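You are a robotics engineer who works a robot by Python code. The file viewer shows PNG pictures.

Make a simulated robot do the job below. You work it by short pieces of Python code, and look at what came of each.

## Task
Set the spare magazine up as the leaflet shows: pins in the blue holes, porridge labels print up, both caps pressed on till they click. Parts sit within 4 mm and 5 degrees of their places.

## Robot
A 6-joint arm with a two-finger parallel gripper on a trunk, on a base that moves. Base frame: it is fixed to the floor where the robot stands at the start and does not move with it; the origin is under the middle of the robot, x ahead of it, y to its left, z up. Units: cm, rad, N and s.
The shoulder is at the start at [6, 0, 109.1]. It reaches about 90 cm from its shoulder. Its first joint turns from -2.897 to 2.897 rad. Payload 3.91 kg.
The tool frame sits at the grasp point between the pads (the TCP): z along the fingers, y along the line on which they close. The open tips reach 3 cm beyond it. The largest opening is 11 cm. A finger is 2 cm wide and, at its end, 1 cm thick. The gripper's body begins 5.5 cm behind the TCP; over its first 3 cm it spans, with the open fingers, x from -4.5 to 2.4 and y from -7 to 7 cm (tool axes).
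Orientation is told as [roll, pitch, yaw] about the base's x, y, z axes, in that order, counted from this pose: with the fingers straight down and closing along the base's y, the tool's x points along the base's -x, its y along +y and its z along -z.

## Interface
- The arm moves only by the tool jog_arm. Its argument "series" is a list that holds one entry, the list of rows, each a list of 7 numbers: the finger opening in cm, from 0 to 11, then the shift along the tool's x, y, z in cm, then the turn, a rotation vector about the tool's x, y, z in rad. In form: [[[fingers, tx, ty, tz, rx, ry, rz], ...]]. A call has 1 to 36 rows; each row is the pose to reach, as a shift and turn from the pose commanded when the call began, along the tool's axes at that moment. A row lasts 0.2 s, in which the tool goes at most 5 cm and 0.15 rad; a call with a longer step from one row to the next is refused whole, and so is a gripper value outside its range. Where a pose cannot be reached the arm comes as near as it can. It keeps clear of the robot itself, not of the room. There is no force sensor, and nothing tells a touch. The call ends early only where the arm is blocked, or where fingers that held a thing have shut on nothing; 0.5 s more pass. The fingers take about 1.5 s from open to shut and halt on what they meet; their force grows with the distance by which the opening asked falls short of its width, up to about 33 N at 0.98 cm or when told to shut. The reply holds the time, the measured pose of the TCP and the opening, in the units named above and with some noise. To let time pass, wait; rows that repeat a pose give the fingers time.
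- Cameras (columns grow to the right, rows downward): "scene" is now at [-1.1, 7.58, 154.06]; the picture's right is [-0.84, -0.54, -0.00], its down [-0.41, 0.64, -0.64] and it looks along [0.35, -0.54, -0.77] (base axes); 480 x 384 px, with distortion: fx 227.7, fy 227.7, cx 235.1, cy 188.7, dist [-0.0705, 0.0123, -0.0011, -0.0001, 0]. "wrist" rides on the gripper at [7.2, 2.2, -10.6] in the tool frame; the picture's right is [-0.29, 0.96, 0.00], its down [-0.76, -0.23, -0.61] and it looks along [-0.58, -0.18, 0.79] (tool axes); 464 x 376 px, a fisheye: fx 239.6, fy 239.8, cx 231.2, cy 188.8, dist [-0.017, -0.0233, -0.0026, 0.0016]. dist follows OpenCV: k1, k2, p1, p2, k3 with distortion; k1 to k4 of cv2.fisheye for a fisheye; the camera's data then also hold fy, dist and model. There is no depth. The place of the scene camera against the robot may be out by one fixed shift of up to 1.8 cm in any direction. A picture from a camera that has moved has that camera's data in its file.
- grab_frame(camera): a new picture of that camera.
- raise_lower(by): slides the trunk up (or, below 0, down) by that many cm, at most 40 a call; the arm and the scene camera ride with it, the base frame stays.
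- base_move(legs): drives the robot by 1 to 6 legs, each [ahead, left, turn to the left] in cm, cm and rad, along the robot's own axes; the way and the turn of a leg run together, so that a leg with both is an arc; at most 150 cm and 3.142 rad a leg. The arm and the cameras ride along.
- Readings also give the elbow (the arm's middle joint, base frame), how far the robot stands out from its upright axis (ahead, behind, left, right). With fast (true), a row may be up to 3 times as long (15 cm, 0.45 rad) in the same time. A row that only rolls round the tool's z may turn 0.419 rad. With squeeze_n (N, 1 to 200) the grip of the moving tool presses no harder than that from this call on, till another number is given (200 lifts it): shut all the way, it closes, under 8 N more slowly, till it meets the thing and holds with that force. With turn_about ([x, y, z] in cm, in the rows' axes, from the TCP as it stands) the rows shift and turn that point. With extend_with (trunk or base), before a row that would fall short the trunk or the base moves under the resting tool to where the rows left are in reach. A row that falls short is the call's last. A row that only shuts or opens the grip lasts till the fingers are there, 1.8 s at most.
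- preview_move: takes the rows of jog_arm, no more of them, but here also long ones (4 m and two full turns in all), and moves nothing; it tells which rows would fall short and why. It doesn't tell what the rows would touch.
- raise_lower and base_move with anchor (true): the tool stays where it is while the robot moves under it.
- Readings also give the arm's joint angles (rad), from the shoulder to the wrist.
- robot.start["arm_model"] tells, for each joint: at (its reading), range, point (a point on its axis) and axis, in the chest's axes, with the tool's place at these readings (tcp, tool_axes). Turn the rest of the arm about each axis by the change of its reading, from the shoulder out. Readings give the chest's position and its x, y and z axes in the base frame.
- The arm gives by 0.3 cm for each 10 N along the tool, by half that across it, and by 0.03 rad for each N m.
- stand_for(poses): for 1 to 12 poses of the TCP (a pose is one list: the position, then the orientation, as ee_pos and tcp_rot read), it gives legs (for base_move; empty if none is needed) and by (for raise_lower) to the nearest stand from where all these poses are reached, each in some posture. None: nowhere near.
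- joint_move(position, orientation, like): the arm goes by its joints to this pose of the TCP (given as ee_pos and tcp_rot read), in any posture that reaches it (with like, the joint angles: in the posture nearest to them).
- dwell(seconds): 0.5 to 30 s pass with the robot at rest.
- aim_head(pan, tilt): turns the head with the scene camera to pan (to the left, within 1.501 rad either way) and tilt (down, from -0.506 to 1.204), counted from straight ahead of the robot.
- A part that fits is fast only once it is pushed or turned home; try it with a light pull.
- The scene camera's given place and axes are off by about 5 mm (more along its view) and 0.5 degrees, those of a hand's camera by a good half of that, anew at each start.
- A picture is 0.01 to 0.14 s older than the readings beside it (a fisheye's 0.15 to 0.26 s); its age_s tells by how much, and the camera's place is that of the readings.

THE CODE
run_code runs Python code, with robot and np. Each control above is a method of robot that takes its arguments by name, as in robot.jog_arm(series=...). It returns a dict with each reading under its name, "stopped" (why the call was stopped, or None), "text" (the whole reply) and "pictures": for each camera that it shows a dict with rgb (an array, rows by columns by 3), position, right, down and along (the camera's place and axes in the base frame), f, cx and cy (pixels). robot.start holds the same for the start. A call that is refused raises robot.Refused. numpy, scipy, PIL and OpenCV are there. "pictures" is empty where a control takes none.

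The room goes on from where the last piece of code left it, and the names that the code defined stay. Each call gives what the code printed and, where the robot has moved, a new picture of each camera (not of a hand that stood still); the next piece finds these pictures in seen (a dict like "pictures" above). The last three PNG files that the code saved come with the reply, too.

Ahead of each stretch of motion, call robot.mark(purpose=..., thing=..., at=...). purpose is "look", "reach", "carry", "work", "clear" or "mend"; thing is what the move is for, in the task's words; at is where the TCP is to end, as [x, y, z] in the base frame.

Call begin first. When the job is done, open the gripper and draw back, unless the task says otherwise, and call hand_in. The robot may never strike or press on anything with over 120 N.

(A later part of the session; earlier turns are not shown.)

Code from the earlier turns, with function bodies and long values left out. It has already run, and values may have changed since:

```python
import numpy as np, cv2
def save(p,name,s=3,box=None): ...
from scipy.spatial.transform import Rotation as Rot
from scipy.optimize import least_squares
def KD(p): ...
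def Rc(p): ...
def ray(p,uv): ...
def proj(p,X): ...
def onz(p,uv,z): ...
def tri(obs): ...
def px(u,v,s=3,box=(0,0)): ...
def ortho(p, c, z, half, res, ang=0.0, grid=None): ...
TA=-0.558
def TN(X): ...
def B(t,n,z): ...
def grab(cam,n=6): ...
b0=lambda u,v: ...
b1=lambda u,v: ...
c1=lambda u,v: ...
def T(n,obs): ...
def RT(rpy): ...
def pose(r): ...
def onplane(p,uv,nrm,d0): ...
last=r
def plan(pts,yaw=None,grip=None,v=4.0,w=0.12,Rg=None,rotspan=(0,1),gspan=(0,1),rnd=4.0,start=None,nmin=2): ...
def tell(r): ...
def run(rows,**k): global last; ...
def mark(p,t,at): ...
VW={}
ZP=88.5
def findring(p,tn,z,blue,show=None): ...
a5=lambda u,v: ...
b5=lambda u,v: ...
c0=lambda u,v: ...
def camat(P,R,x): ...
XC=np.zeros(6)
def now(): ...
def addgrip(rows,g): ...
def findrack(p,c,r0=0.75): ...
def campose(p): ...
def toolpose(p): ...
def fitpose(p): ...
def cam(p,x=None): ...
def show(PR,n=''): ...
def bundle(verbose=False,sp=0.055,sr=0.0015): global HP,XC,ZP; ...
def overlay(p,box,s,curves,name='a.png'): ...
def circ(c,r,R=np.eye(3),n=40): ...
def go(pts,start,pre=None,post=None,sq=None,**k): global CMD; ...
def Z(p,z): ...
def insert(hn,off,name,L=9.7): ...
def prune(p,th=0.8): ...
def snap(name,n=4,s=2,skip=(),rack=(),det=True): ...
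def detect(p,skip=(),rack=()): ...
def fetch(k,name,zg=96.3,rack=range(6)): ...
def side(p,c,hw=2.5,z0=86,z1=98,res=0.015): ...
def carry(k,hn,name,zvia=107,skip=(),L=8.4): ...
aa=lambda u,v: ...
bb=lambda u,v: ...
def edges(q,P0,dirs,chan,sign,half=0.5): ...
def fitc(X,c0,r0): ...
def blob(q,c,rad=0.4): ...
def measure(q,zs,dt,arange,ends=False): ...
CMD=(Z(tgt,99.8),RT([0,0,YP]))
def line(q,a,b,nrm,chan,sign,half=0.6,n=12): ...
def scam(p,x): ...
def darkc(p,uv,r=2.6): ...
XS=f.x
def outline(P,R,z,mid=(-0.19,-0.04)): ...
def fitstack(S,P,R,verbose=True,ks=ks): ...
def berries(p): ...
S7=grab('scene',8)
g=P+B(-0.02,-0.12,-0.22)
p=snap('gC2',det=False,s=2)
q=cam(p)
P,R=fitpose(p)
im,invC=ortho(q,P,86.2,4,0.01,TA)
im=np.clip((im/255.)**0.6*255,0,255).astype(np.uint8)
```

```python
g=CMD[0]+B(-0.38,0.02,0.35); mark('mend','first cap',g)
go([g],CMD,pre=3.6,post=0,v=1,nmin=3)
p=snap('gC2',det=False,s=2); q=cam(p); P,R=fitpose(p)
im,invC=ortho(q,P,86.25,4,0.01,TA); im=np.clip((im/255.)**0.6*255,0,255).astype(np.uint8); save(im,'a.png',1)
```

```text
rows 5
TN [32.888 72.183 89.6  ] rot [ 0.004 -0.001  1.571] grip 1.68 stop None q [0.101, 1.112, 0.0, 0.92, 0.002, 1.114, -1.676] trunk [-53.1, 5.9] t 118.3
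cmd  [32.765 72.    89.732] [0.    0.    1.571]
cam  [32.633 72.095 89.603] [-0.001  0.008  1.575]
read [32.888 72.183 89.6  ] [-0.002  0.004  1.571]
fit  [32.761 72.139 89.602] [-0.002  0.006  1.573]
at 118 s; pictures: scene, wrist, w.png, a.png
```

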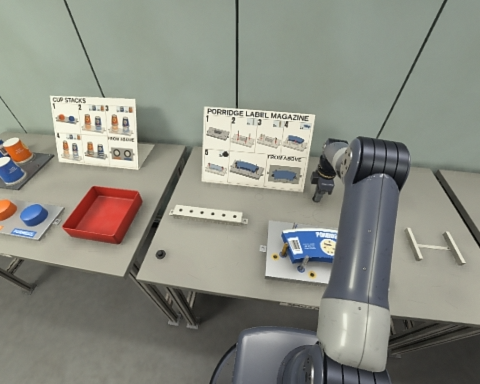

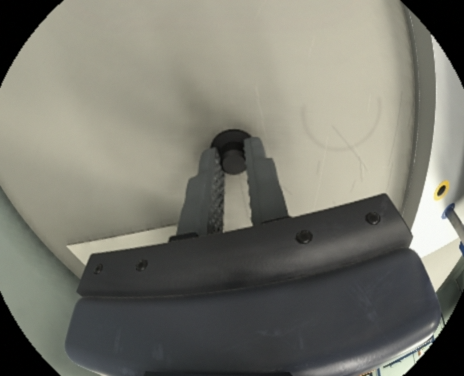

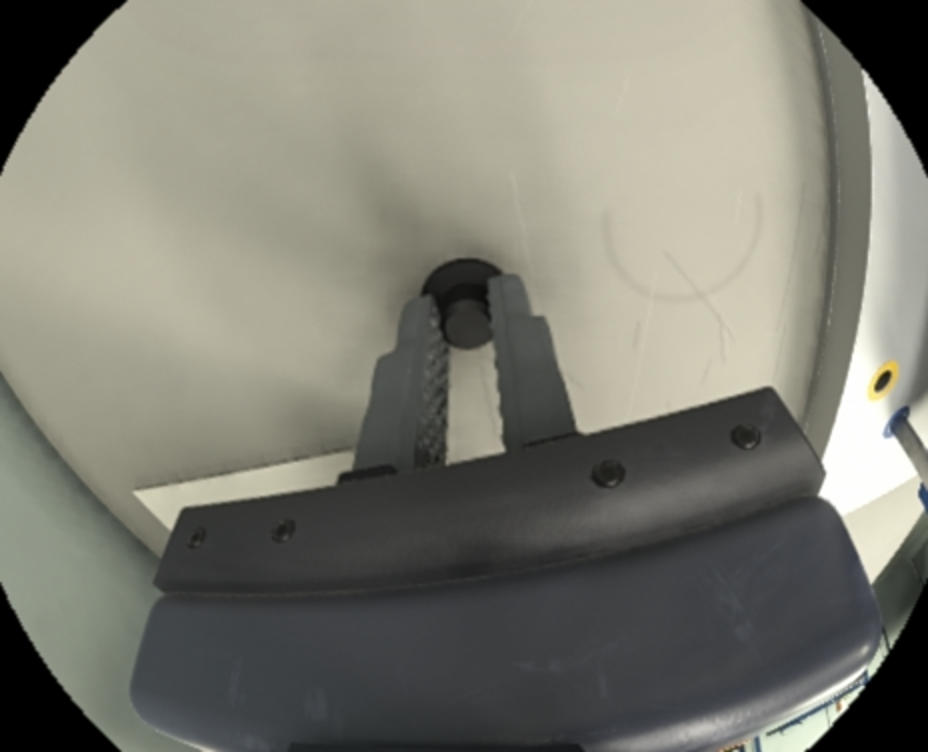

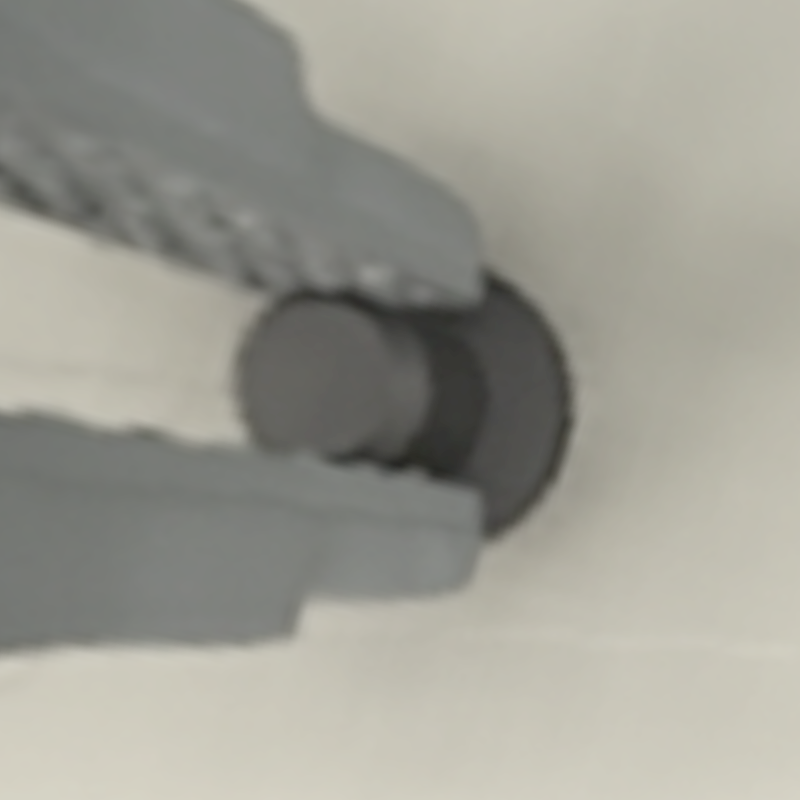

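```python
P,R=fitpose(VW['gC2']); h=Z(HP['R'],104.4)+B(0,0.1,0); mark('carry','first cap to the right brass pin',Z(HP['R'],98.4))
go([Z(P,104.4),h],((P+CMD[0])/2,CMD[1]),rnd=11,v=3.2)
p=snap('hCR',s=3,skip=('yL','yFL','yBL')); q=cam(p); P,R=fitpose(p)
im,invP=ortho(q,HP['R'],95.6,3,0.008,TA); save(im,'a.png',1)
save(side(q,HP['R']),'b.png',1)
```

```text
rows 17
TN [ 45.221  45.342 104.28 ] rot [ 0.002 -0.001  1.576] grip 1.62 stop None q [0.513, 0.363, 0.0, 1.726, 0.0, 1.058, -2.087] trunk [-53.1, 5.9] t 122.0
cmd  [ 45.344  45.291 104.4  ] [0.    0.    1.571]
seen ['yR']
dL 4 rms 0.06 [-0.076  0.072 -0.   ] [ 0.222 -0.073  0.223]
hCR 1 rms 0.07 [-0.019  0.07   0.004] [0.732 0.156 0.104]
cam [ 0.179 -0.144  0.118] [-0.706 -4.918 -2.865] rest [88.547  2.409 57.395  0.004 88.584  4.001  0.977  2.959  0.104]
cam  [ 45.167  45.234 104.458] [0.002 0.005 1.573]
read [ 45.221  45.342 104.28 ] [-0.001  0.002  1.576]
fit  [ 45.176  45.359 104.373] [0.001 0.003 1.575]
at 122 s; pictures: scene, wrist, w.png, a.png, b.png
```

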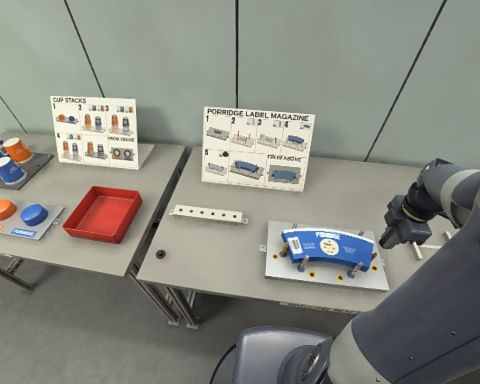

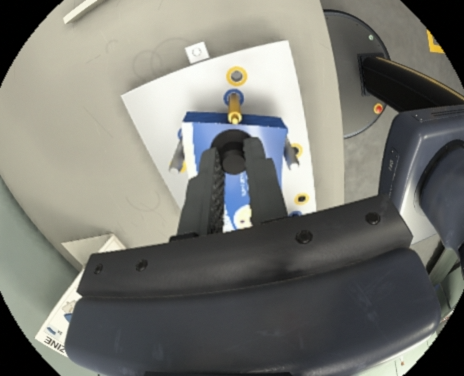

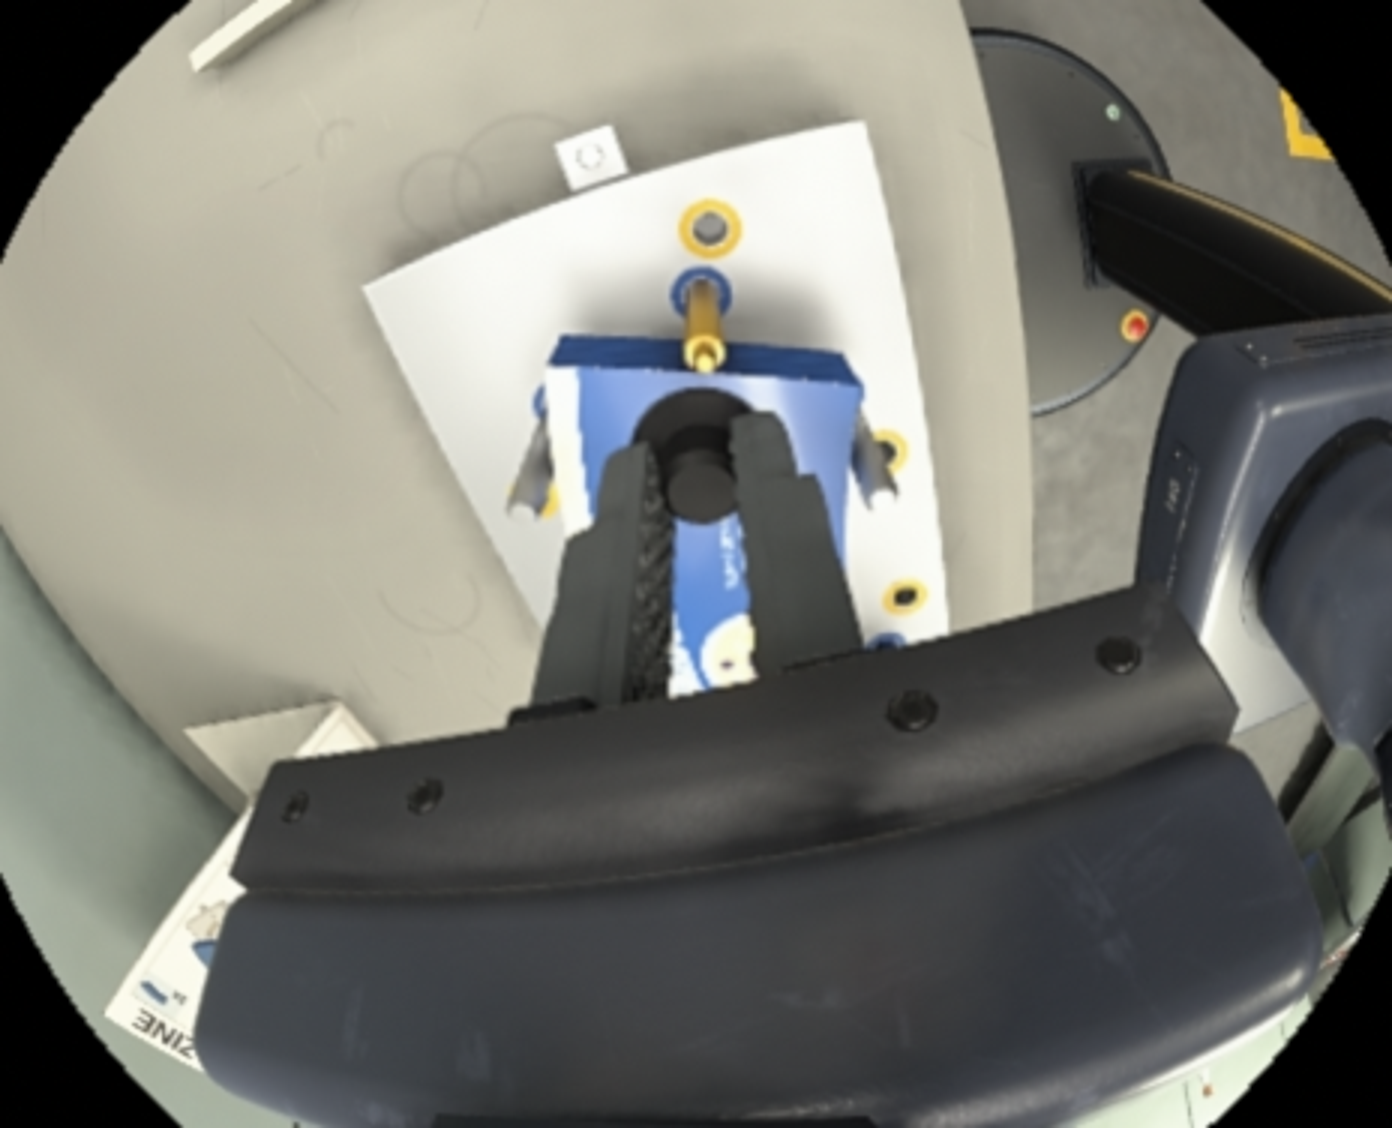

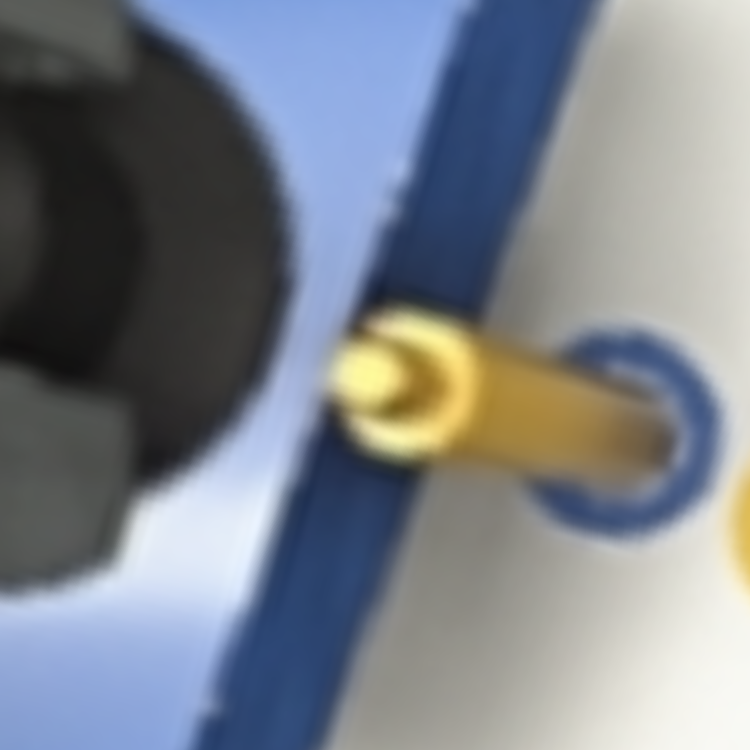

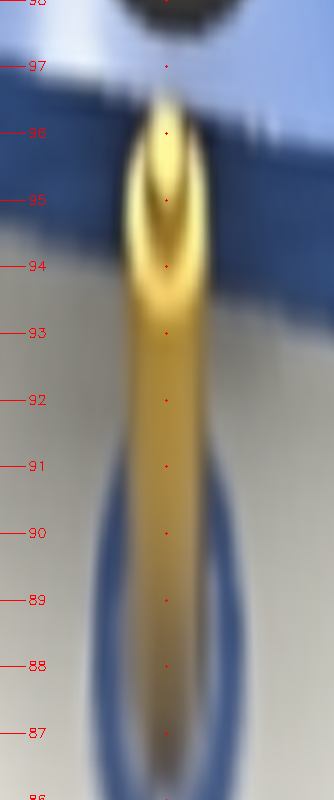

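```python
p=VW['hCR']; q=cam(p)
for h in ['R','yFL']:
    o=findring(q,TN(HP[h]),ZP,h[0]!='y'); print(h,o,TN(HP[h]))
    if o: p['obs'][h]=o[0]
bundle(); q=cam(p); P,R=fitpose(p); show((P,R))
def capinhand(p,zb=3.72):
    ct=camat(np.zeros(3),np.eye(3),XC); ct['rgb']=p['rgb']
    a=np.linspace(-0.8,0.85,30); d=np.c_[np.cos(a),np.sin(a),0*a]; X=edges(ct,np.array([0,0,zb])+1.6*d,d,[1,1,1],1,0.3)
    f=least_squares(lambda x:np.linalg.norm(X[:,:2]-x,axis=1)-1.6,[0,0],loss='soft_l1',f_scale=0.01).x
    a=np.linspace(2.9,3.9,15); d=np.c_[np.cos(a),np.sin(a),0*a]; X=edges(ct,np.array([0,0,zb-1.8])+0.8*d,d,[1,1,1],1,0.3)
    print('flange centre',f,'knob far edge',np.median(np.linalg.norm(X[:,:2],axis=1))); return np.r_[f,zb]
capinhand(VW['gC2']); ch=capinhand(p)
def stud(q,h):
    c=Z(HP[h],94.7); d0=q['position']-c; a=np.arctan2(d0[1],d0[0])+np.r_[np.linspace(1.3,2.3,12),-np.linspace(1.3,2.3,12),np.linspace(-.8,.8,12)]; d=np.c_[np.cos(a),np.sin(a),0*a]
    X=edges(q,c+0.6*d,d,[1,0,0],-1,0.2); c,r_,e=fitc(X,c,0.6); print('shoulder',TN(c-HP[h]),r_,e); return c
sc=stud(q,'R'); print('stud - cap',TN(sc-(P+R@ch)))
g_=lambda p:np.clip((p['rgb'][95:185,195:275]/255.)**0.6*255,0,255).astype(np.uint8)
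save(np.hstack([g_(VW['gC2']),g_(p)]),'a.png',8)
```

```text
R (array([233.313,  97.751]), array([45.359, 45.156, 88.547]), np.float64(1.103287157122525), np.float64(0.006209376625509577)) [45.346 45.154 88.547]
yFL (array([301.202, 198.956]), array([28.287, 39.645, 88.547]), np.float64(1.1208916707613448), np.float64(0.016813148864047722)) [28.328 39.657 88.547]
dL 4 rms 0.07 [-0.076  0.072 -0.001] [ 0.226 -0.076  0.207]
hCR 3 rms 0.06 [-0.024  0.072 -0.015] [ 0.864 -0.176  0.082]
cam [ 0.171 -0.145  0.125] [-0.669 -4.728 -2.86 ] rest [88.539  2.41  57.4    0.004 88.575  4.001  0.977  2.958  0.102]
 [ 45.17   45.36  104.354] [0.001 0.003 1.575]
flange centre [ 0.005 -0.012] knob far edge 0.7399666586285439
flange centre [-0.    -0.006] knob far edge 0.7377134255427773
shoulder [-0.091  0.011  6.161] 0.5977515461495415 0.0052768880388754935
stud - cap [ 0.1   -0.191 -5.934]
at 122 s; pictures: a.png
```

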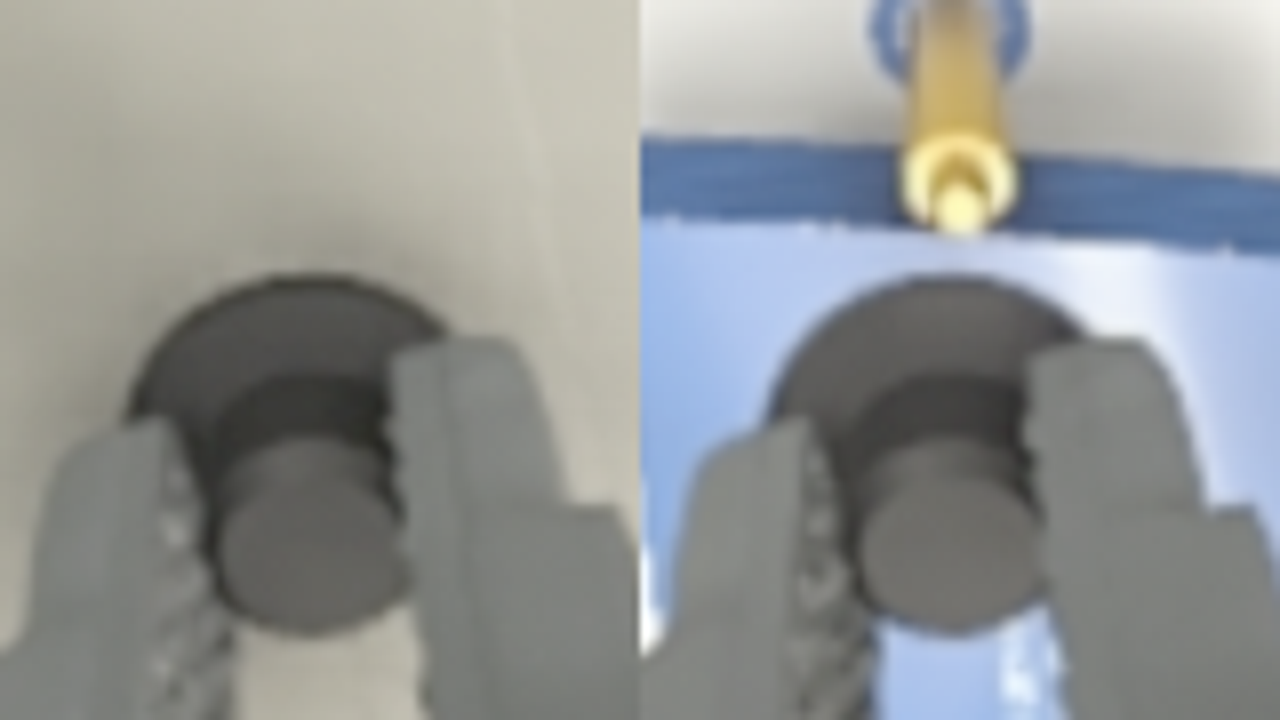

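```python
c=P+B(0.125,-0.19,0)
go([Z(c,102.5),Z(c,99.05)],(P,CMD[1]),rnd=1,v=1.0)
p=snap('iCR',s=2,skip=('yL','yBL','yBR','yFR')); q=cam(p); P,R=fitpose(p); ch=capinhand(p); print('stud - cap',TN(sc-(P+R@ch)))
```

```text
rows 8
TN [45.408 45.081 99.   ] rot [ 0.005 -0.002  1.572] grip 1.62 stop None q [0.52, 0.459, 0.0, 1.791, 0.0, 0.897, -2.093] trunk [-53.1, 5.9] t 123.9
cmd  [45.295 45.17  99.05 ] [0.    0.    1.571]
seen ['yR']
hCR 3 rms 0.06 [-0.018  0.069 -0.016] [ 0.85  -0.219  0.08 ]
iCR 1 rms 0.02 [-0.016  0.016  0.005] [0.119 0.118 0.017]
cam [ 0.169 -0.147  0.129] [-0.653 -4.715 -2.819] rest [88.534  2.413 57.402  0.004 88.571  4.001  0.976  2.958  0.101]
cam  [45.363 44.889 99.042] [0.001 0.007 1.573]
read [45.408 45.081 99.   ] [-0.002  0.005  1.572]
fit  [45.369 45.001 99.026] [-0.     0.006  1.573]
flange centre [ 0.013 -0.02 ] knob far edge 0.7417093179556712
stud - cap [-0.107  0.165 -0.606]
at 124 s; pictures: scene, wrist, w.png
```

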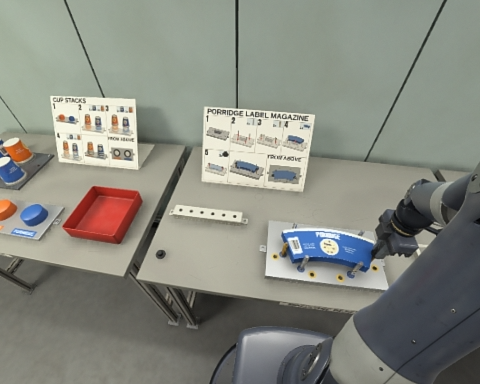

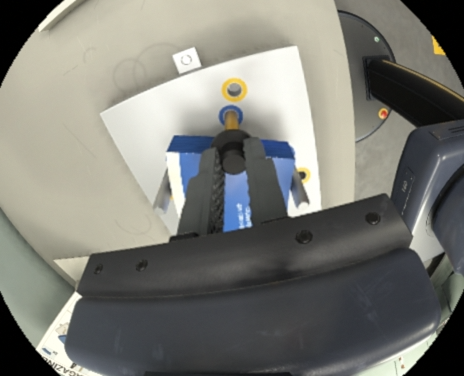

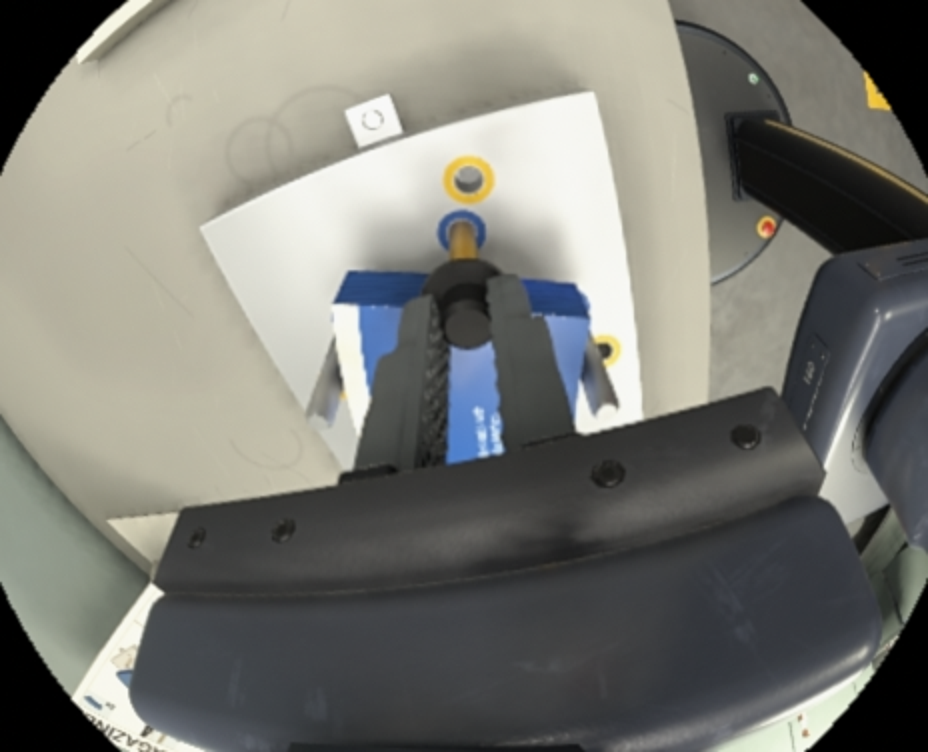

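```python
c=CMD[0]+B(-0.07,0.13,0); mark('work','press the first cap on till it clicks',Z(c,98.4))
go([Z(c,98.95),Z(c,97.4)],CMD,rnd=0.1,v=0.35)
p=snap('pCR',s=2,skip=('yL','yBL','yBR','yFR')); q=cam(p); P,R=fitpose(p); ch=capinhand(p); print('stud - cap',TN(sc-(P+R@ch)))
save(np.hstack([g_(VW['iCR']),g_(p)]),'a.png',8)
```

```text
rows 7
TN [45.328 45.208 98.32 ] rot [-0.001  0.002  1.571] grip 1.68 stop None q [0.517, 0.48, 0.0, 1.794, 0.0, 0.866, -2.087] trunk [-53.1, 5.9] t 125.6
cmd  [45.225 45.3   97.4  ] [0.    0.    1.571]
seen ['yR']
iCR 1 rms 0.02 [-0.014  0.017  0.004] [0.127 0.099 0.02 ]
pCR 1 rms 0.01 [-0.008 -0.001  0.002] [-0.007  0.051 -0.007]
cam [ 0.167 -0.148  0.132] [-0.649 -4.713 -2.816] rest [88.531  2.413 57.404  0.004 88.568  4.001  0.976  2.958  0.1  ]
cam  [45.43  45.198 98.223] [ 0.001 -0.001  1.573]
read [45.328 45.208 98.32 ] [-0.001 -0.002  1.571]
fit  [45.372 45.202 98.273] [ 0.    -0.002  1.572]
flange centre [-0.027  0.007] knob far edge 0.7635159972266548
stud - cap [-0.088 -0.03   0.147]
at 126 s; pictures: scene, wrist, w.png, a.png
```

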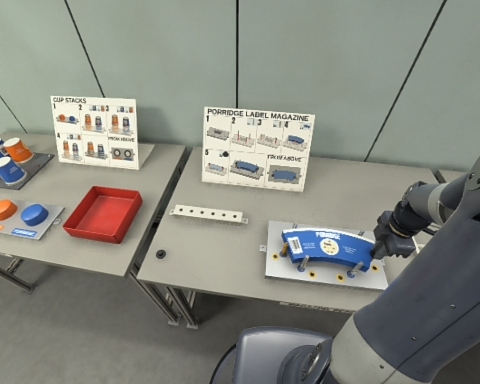

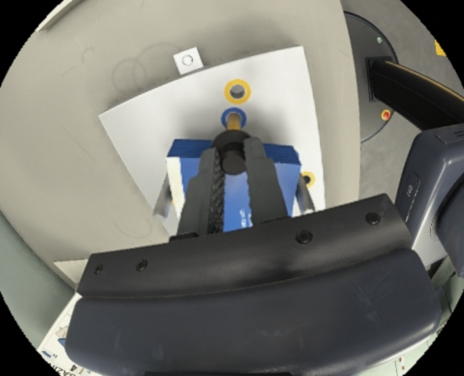

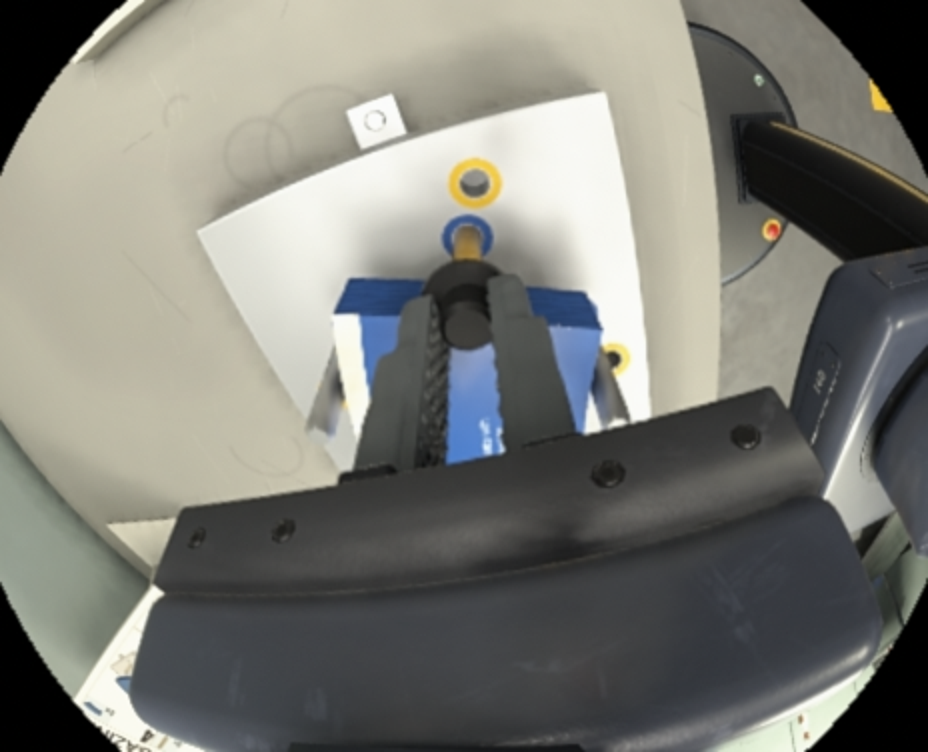

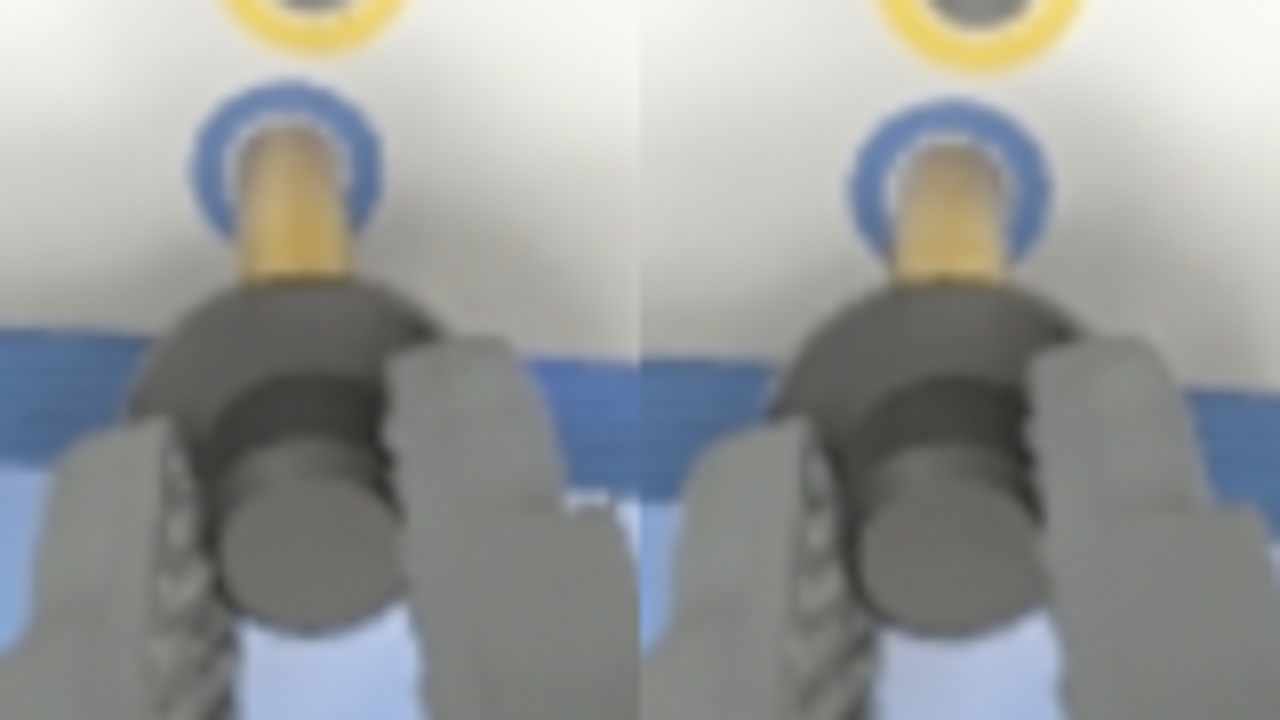

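```python
go([Z(CMD[0],96.8)],CMD,v=0.35)
p=snap('pCR2',s=2,det=False); ch=capinhand(p)
def flow(a,b,pts):
    ga=cv2.cvtColor(a['rgb'],cv2.COLOR_RGB2GRAY); gb=cv2.cvtColor(b['rgb'],cv2.COLOR_RGB2GRAY); p0=np.array(pts,np.float32).reshape(-1,1,2)
    p1,st_,er=cv2.calcOpticalFlowPyrLK(ga,gb,p0,None,winSize=(13,13),maxLevel=2); return p1[:,0]
def relmove(a,b,feat):
    Pa,Ra=fitpose(a); qa=cam(a); X=np.array([onz(qa,px(u,v,2),z) for u,v,z in feat]); uv=flow(a,b,[px(u,v,2) for u,v,z in feat])
    f=least_squares(lambda x:np.r_[(proj(camat(Pa+x[:3],Rot.from_rotvec(x[3:]).as_matrix()@Ra,XC),X)-uv).ravel()/0.1,x[3:]/0.005],np.zeros(6),loss='soft_l1')
    print('moved',TN(f.x[:3]),TN(f.x[3:]),'res',np.median(abs(f.fun))*0.1)
FR_=[(199,232,ZP),(603,94,ZP),(346,110,86.8),(393,95,86.8),(349,280,91.45),(587,294,91.45),(334,316,94.6),(360,316,94.6),(601,328,94.6),(374,120,87.1)]
relmove(VW['pCR'],VW['iCR'],FR_); relmove(VW['pCR'],p,FR_)
```

```text
rows 3
TN [45.361 45.382 98.32 ] rot [-0.001  0.002  1.571] grip 1.65 stop None q [0.515, 0.483, 0.0, 1.792, -0.002, 0.864, -2.086] trunk [-53.1, 5.9] t 126.4
cmd  [45.225 45.3   96.8  ] [0.    0.    1.571]
cam  [45.412 45.203 98.166] [ 0.    -0.001  1.575]
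read [45.361 45.382 98.32 ] [-0.001 -0.002  1.571]
fit  [45.387 45.293 98.243] [-0.    -0.002  1.573]
flange centre [-0.099 -0.042] knob far edge 0.9075918979132884
moved [ 0.002 -0.163  0.852] [-0.009  0.002  0.001] res 0.07120896902759455
moved [-0.024 -0.006 -0.192] [ 0.001 -0.002 -0.001] res 0.06402785065128569
at 126 s; pictures: scene, wrist, w.png
```

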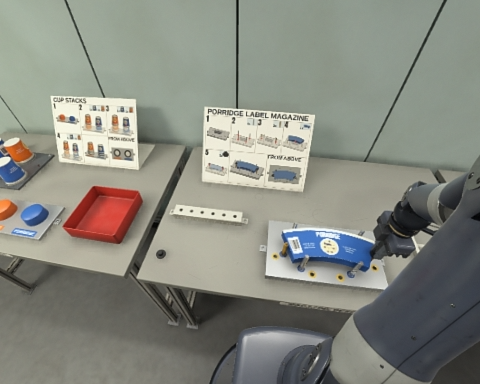

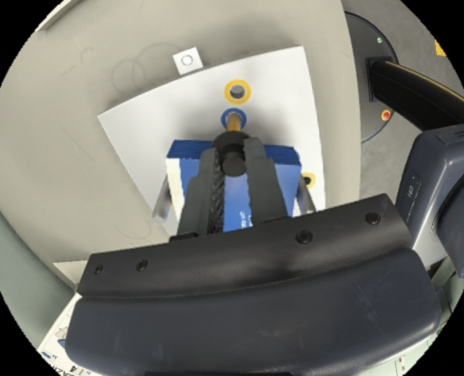

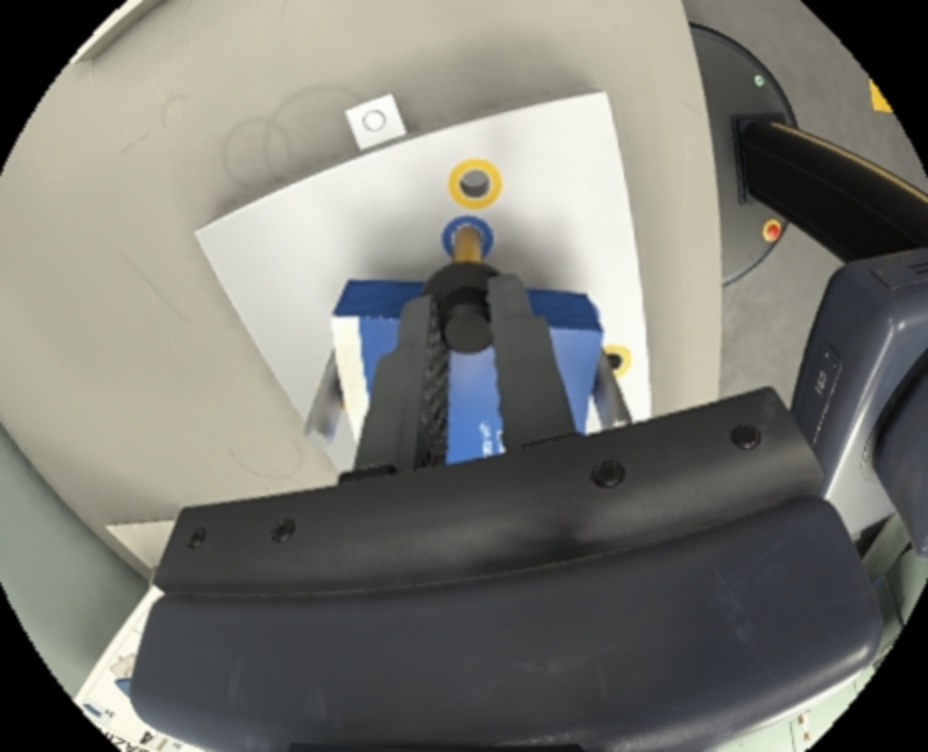

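```python
mark('work','light pull on the first cap',Z(CMD[0],98.5))
go([Z(CMD[0],98.5)],CMD,v=0.6)
p=snap('uCR',s=2,det=False); ch=capinhand(p); relmove(VW['pCR'],p,FR_)
save(np.hstack([g_(VW['pCR2']),g_(p)]),'a.png',8)
```

```text
rows 4
TN [45.396 45.156 98.61 ] rot [ 0.003 -0.002  1.572] grip 1.62 stop None q [0.517, 0.469, 0.0, 1.794, 0.0, 0.88, -2.089] trunk [-53.1, 5.9] t 127.6
cmd  [45.225 45.3   98.5  ] [0.    0.    1.571]
cam  [45.25  45.075 98.47 ] [0.001 0.006 1.574]
read [45.396 45.156 98.61 ] [-0.001  0.004  1.572]
fit  [45.323 45.116 98.54 ] [0.    0.005 1.573]
flange centre [-0.099 -0.044] knob far edge 0.9093918472938038
moved [-0.025 -0.014  0.032] [-0.005  0.005  0.002] res 0.07295120391515297
at 128 s; pictures: scene, wrist, w.png, a.png
```

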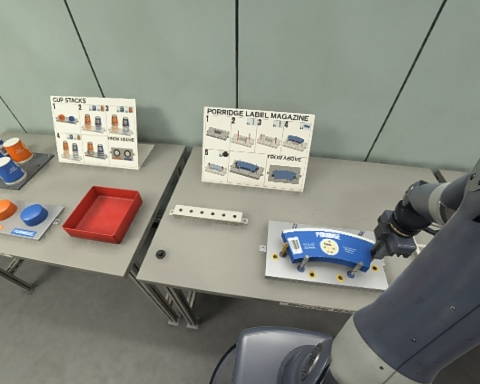

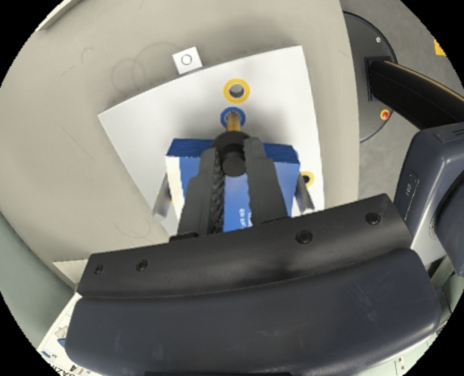

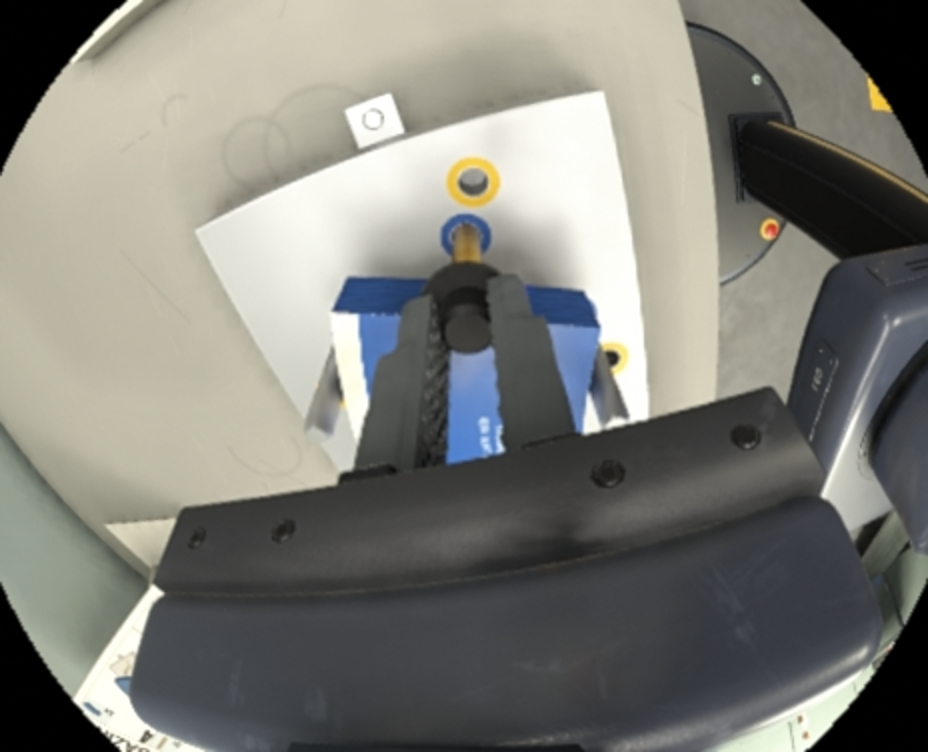

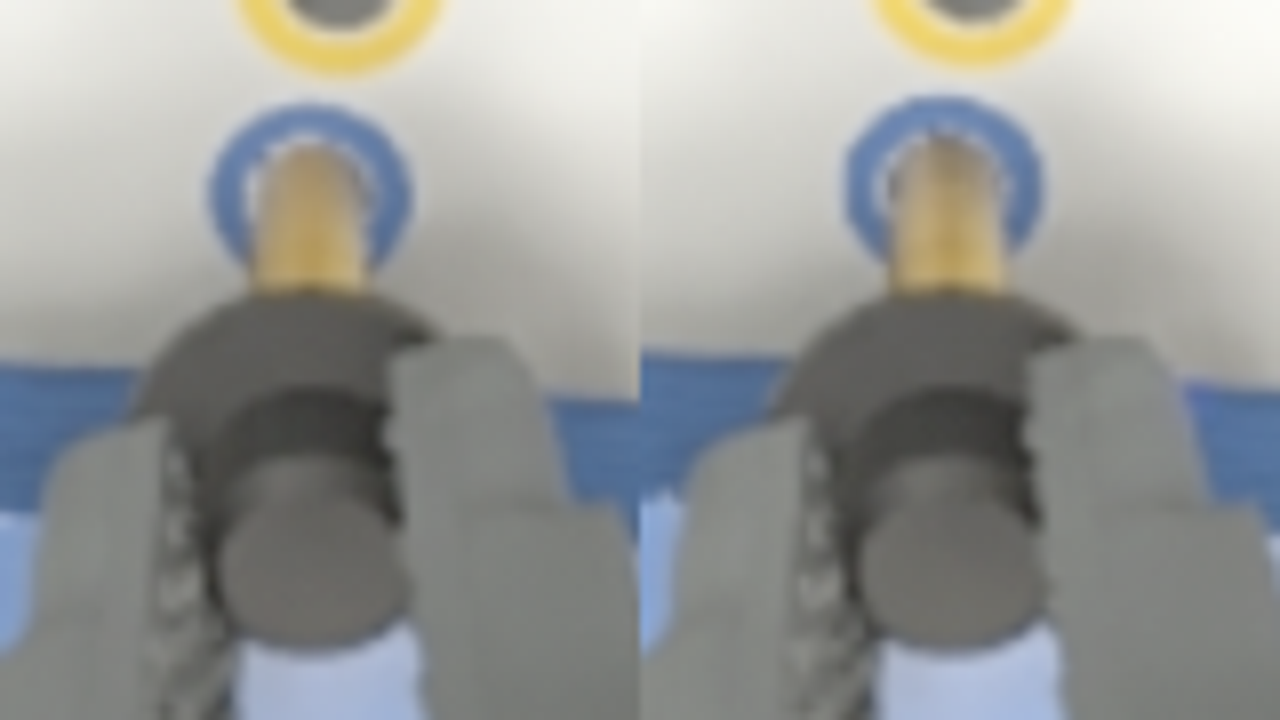

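```python
go([Z(CMD[0],98.9)],CMD,v=0.4)
p=snap('uCR2',s=2,det=False); ch=capinhand(p); relmove(VW['pCR'],p,FR_)
def pinx(p,rows=(118,122,126,129)):
    out=[]
    for v in rows:
        f=p['rgb'][v,220:250].astype(float); w=np.clip(f[:,0]-f[:,2]-10,0,None); out.append(220+(w*np.arange(30)).sum()/w.sum())
    f=p['rgb'][100:135,215:252].astype(float); w=np.clip(f[...,2]-f[...,0]-25,0,None); w[26:]=0
    return np.array(out),215+(w.sum(0)*np.arange(37)).sum()/w.sum()
for n in ['iCR','pCR','pCR2','uCR','uCR2']: print(n,pinx(VW[n]))
save(np.hstack([g_(VW['uCR']),g_(p)]),'a.png',8)
```

```text
rows 2
TN [45.24  45.142 98.92 ] rot [ 0.003 -0.004  1.572] grip 1.62 stop None q [0.518, 0.464, 0.0, 1.791, 0.002, 0.888, -2.091] trunk [-53.1, 5.9] t 128.2
cmd  [45.225 45.3   98.9  ] [0.    0.    1.571]
cam  [45.348 45.188 98.837] [0.005 0.005 1.575]
read [45.24  45.142 98.92 ] [0.001 0.005 1.572]
fit  [45.294 45.165 98.878] [0.003 0.005 1.573]
flange centre [-0.099 -0.043] knob far edge 0.903917871275507
moved [-0.024 -0.023  0.292] [-0.003  0.004 -0.   ] res 0.10461493923685339
iCR (array([230.821, 231.216, 231.554, 231.055]), np.float64(229.91584062196307))
pCR (array([233.151, 233.202, 233.204, 233.404]), np.float64(233.15508543531325))
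pCR2 (array([233.   , 233.173, 233.227, 233.362]), np.float64(233.40070921985816))
uCR (array([232.791, 232.802, 233.217, 233.418]), np.float64(231.96055684454757))
uCR2 (array([232.588, 232.87 , 233.188, 233.364]), np.float64(231.71998515494525))
at 128 s; pictures: scene, wrist, w.png, a.png
```

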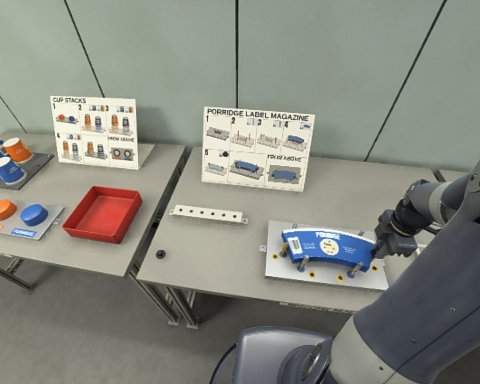

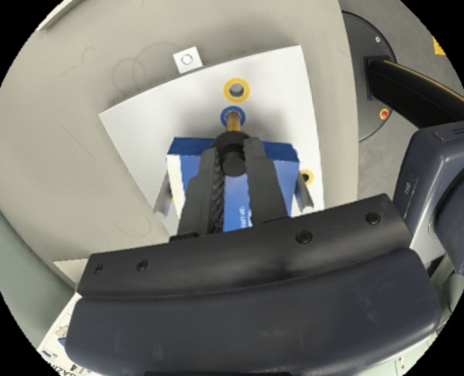

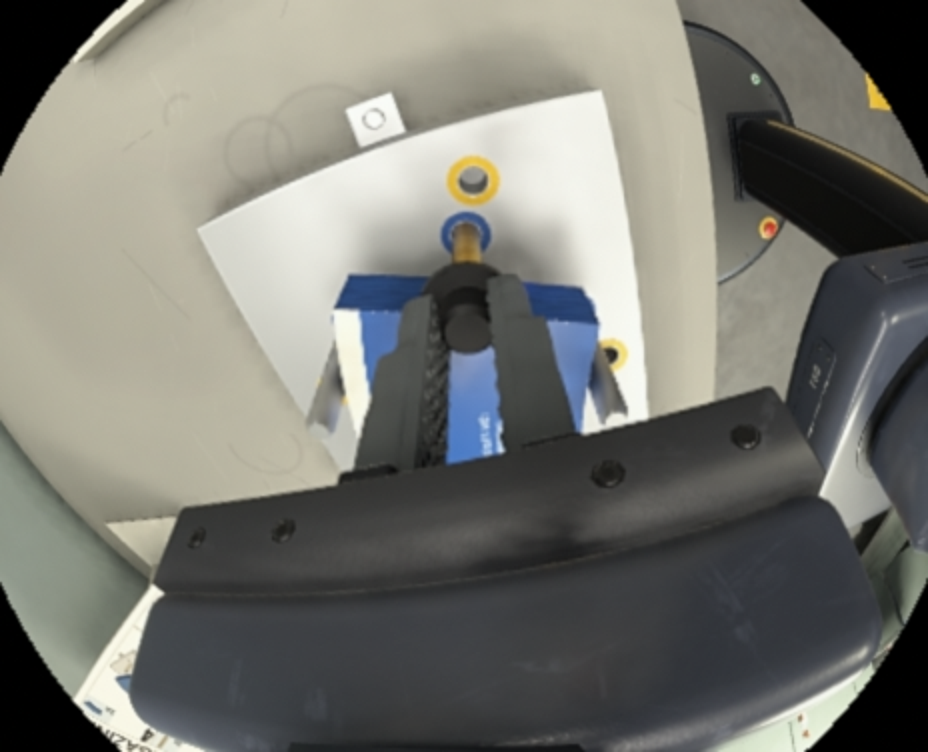

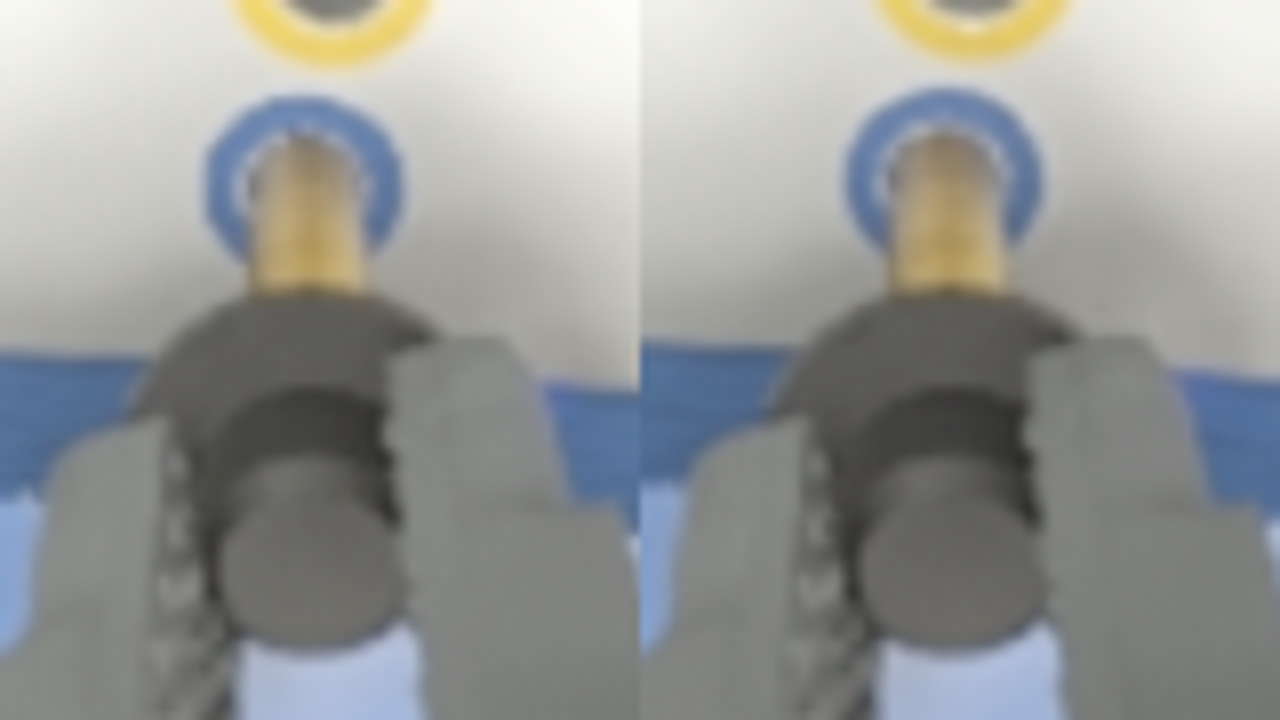

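```python
mark('work','press the first cap and its pin home',Z(CMD[0],98.1))
go([Z(CMD[0]+B(0,0.12,0),98.8)],CMD,v=0.4,nmin=2)
p=snap('uCR3',s=2,det=False)
for n in ['uCR2','uCR3']: print(n,pinx(VW[n]))
save(np.hstack([g_(VW['uCR2']),g_(p)]),'a.png',8)
```

```text
rows 2
TN [45.37  45.293 98.75 ] rot [ 0.005 -0.002  1.573] grip 1.62 stop None q [0.517, 0.468, 0.0, 1.787, 0.0, 0.892, -2.089] trunk [-53.1, 5.9] t 128.9
cmd  [45.225 45.42  98.8  ] [0.    0.    1.571]
cam  [45.337 45.157 98.857] [-0.     0.009  1.575]
read [45.37  45.293 98.75 ] [-0.002  0.005  1.573]
fit  [45.353 45.225 98.804] [-0.001  0.007  1.574]
uCR2 (array([232.588, 232.87 , 233.188, 233.364]), np.float64(231.71998515494525))
uCR3 (array([232.679, 232.901, 233.252, 233.312]), np.float64(231.84586012861737))
at 129 s; pictures: scene, wrist, w.png, a.png
```

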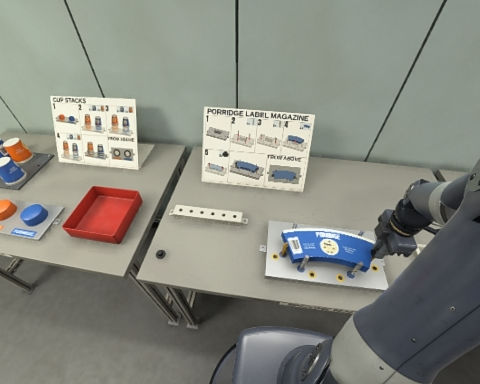

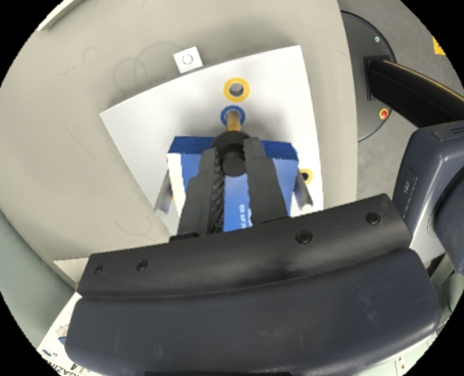

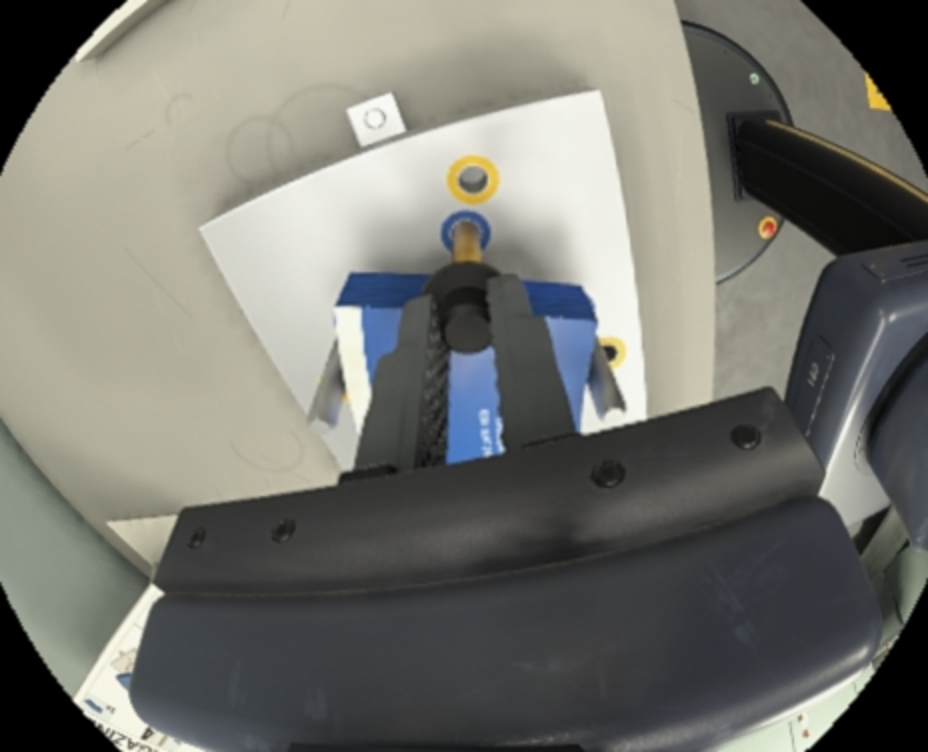

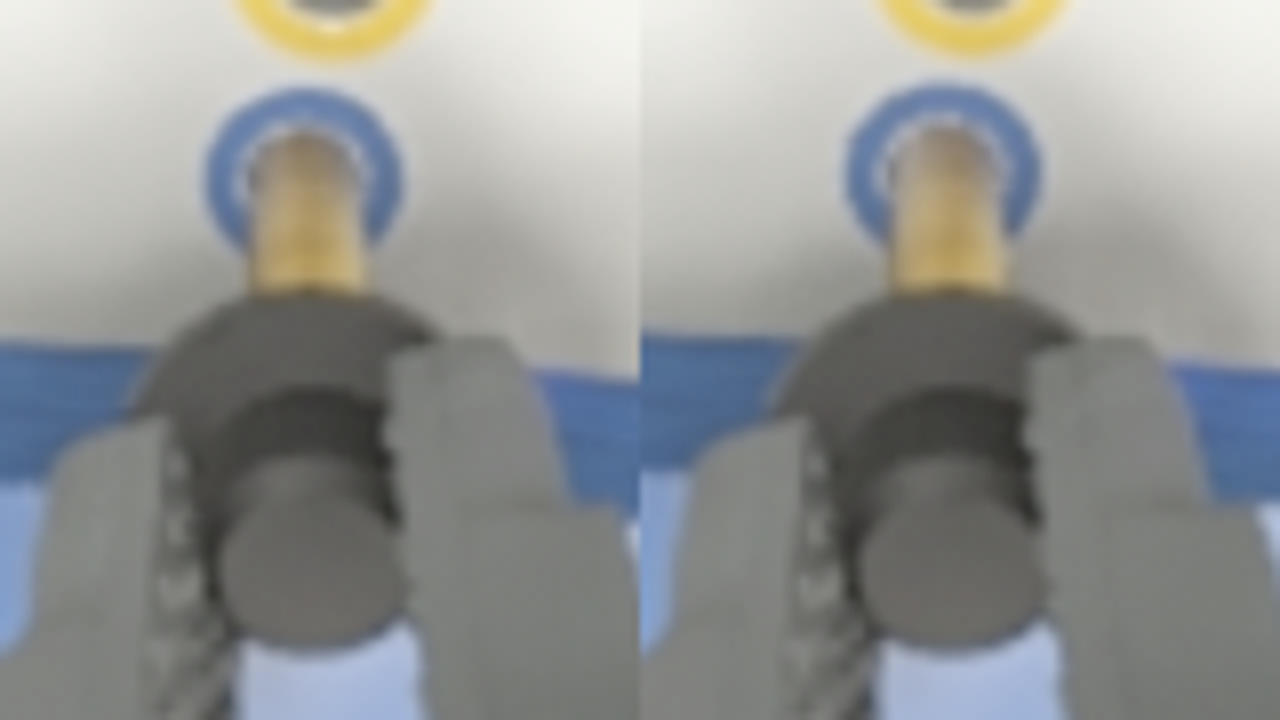

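```python
def wait(s=0.5):
    global last
    last=robot.dwell(seconds=s); tell(last)
wait()
p=snap('uCR4',s=2,det=False)
for n in ['uCR3','uCR4']: print(n,pinx(VW[n])); relmove(VW['pCR'],VW[n],FR_)
save(np.hstack([g_(VW['uCR3']),g_(p)]),'a.png',8)
```

```text
TN [45.37  45.293 98.76 ] rot [ 0.005 -0.002  1.573] grip 1.62 stop None q [0.517, 0.468, 0.0, 1.787, 0.0, 0.89, -2.089] trunk [-53.1, 5.9] t 129.4
cam  [45.33  45.158 98.867] [-0.     0.008  1.575]
read [45.37  45.293 98.76 ] [-0.002  0.005  1.573]
fit  [45.35  45.226 98.813] [-0.001  0.007  1.574]
uCR3 (array([232.679, 232.901, 233.252, 233.312]), np.float64(231.84586012861737))
moved [-0.04  -0.012  0.49 ] [-0.004  0.001  0.   ] res 0.09614709727202353
uCR4 (array([232.509, 232.899, 233.186, 233.367]), np.float64(231.8092945750787))
moved [0.004 0.023 0.411] [-0.005  0.006  0.001] res 0.035394152758755126
at 129 s; pictures: scene, wrist, w.png, a.png
```

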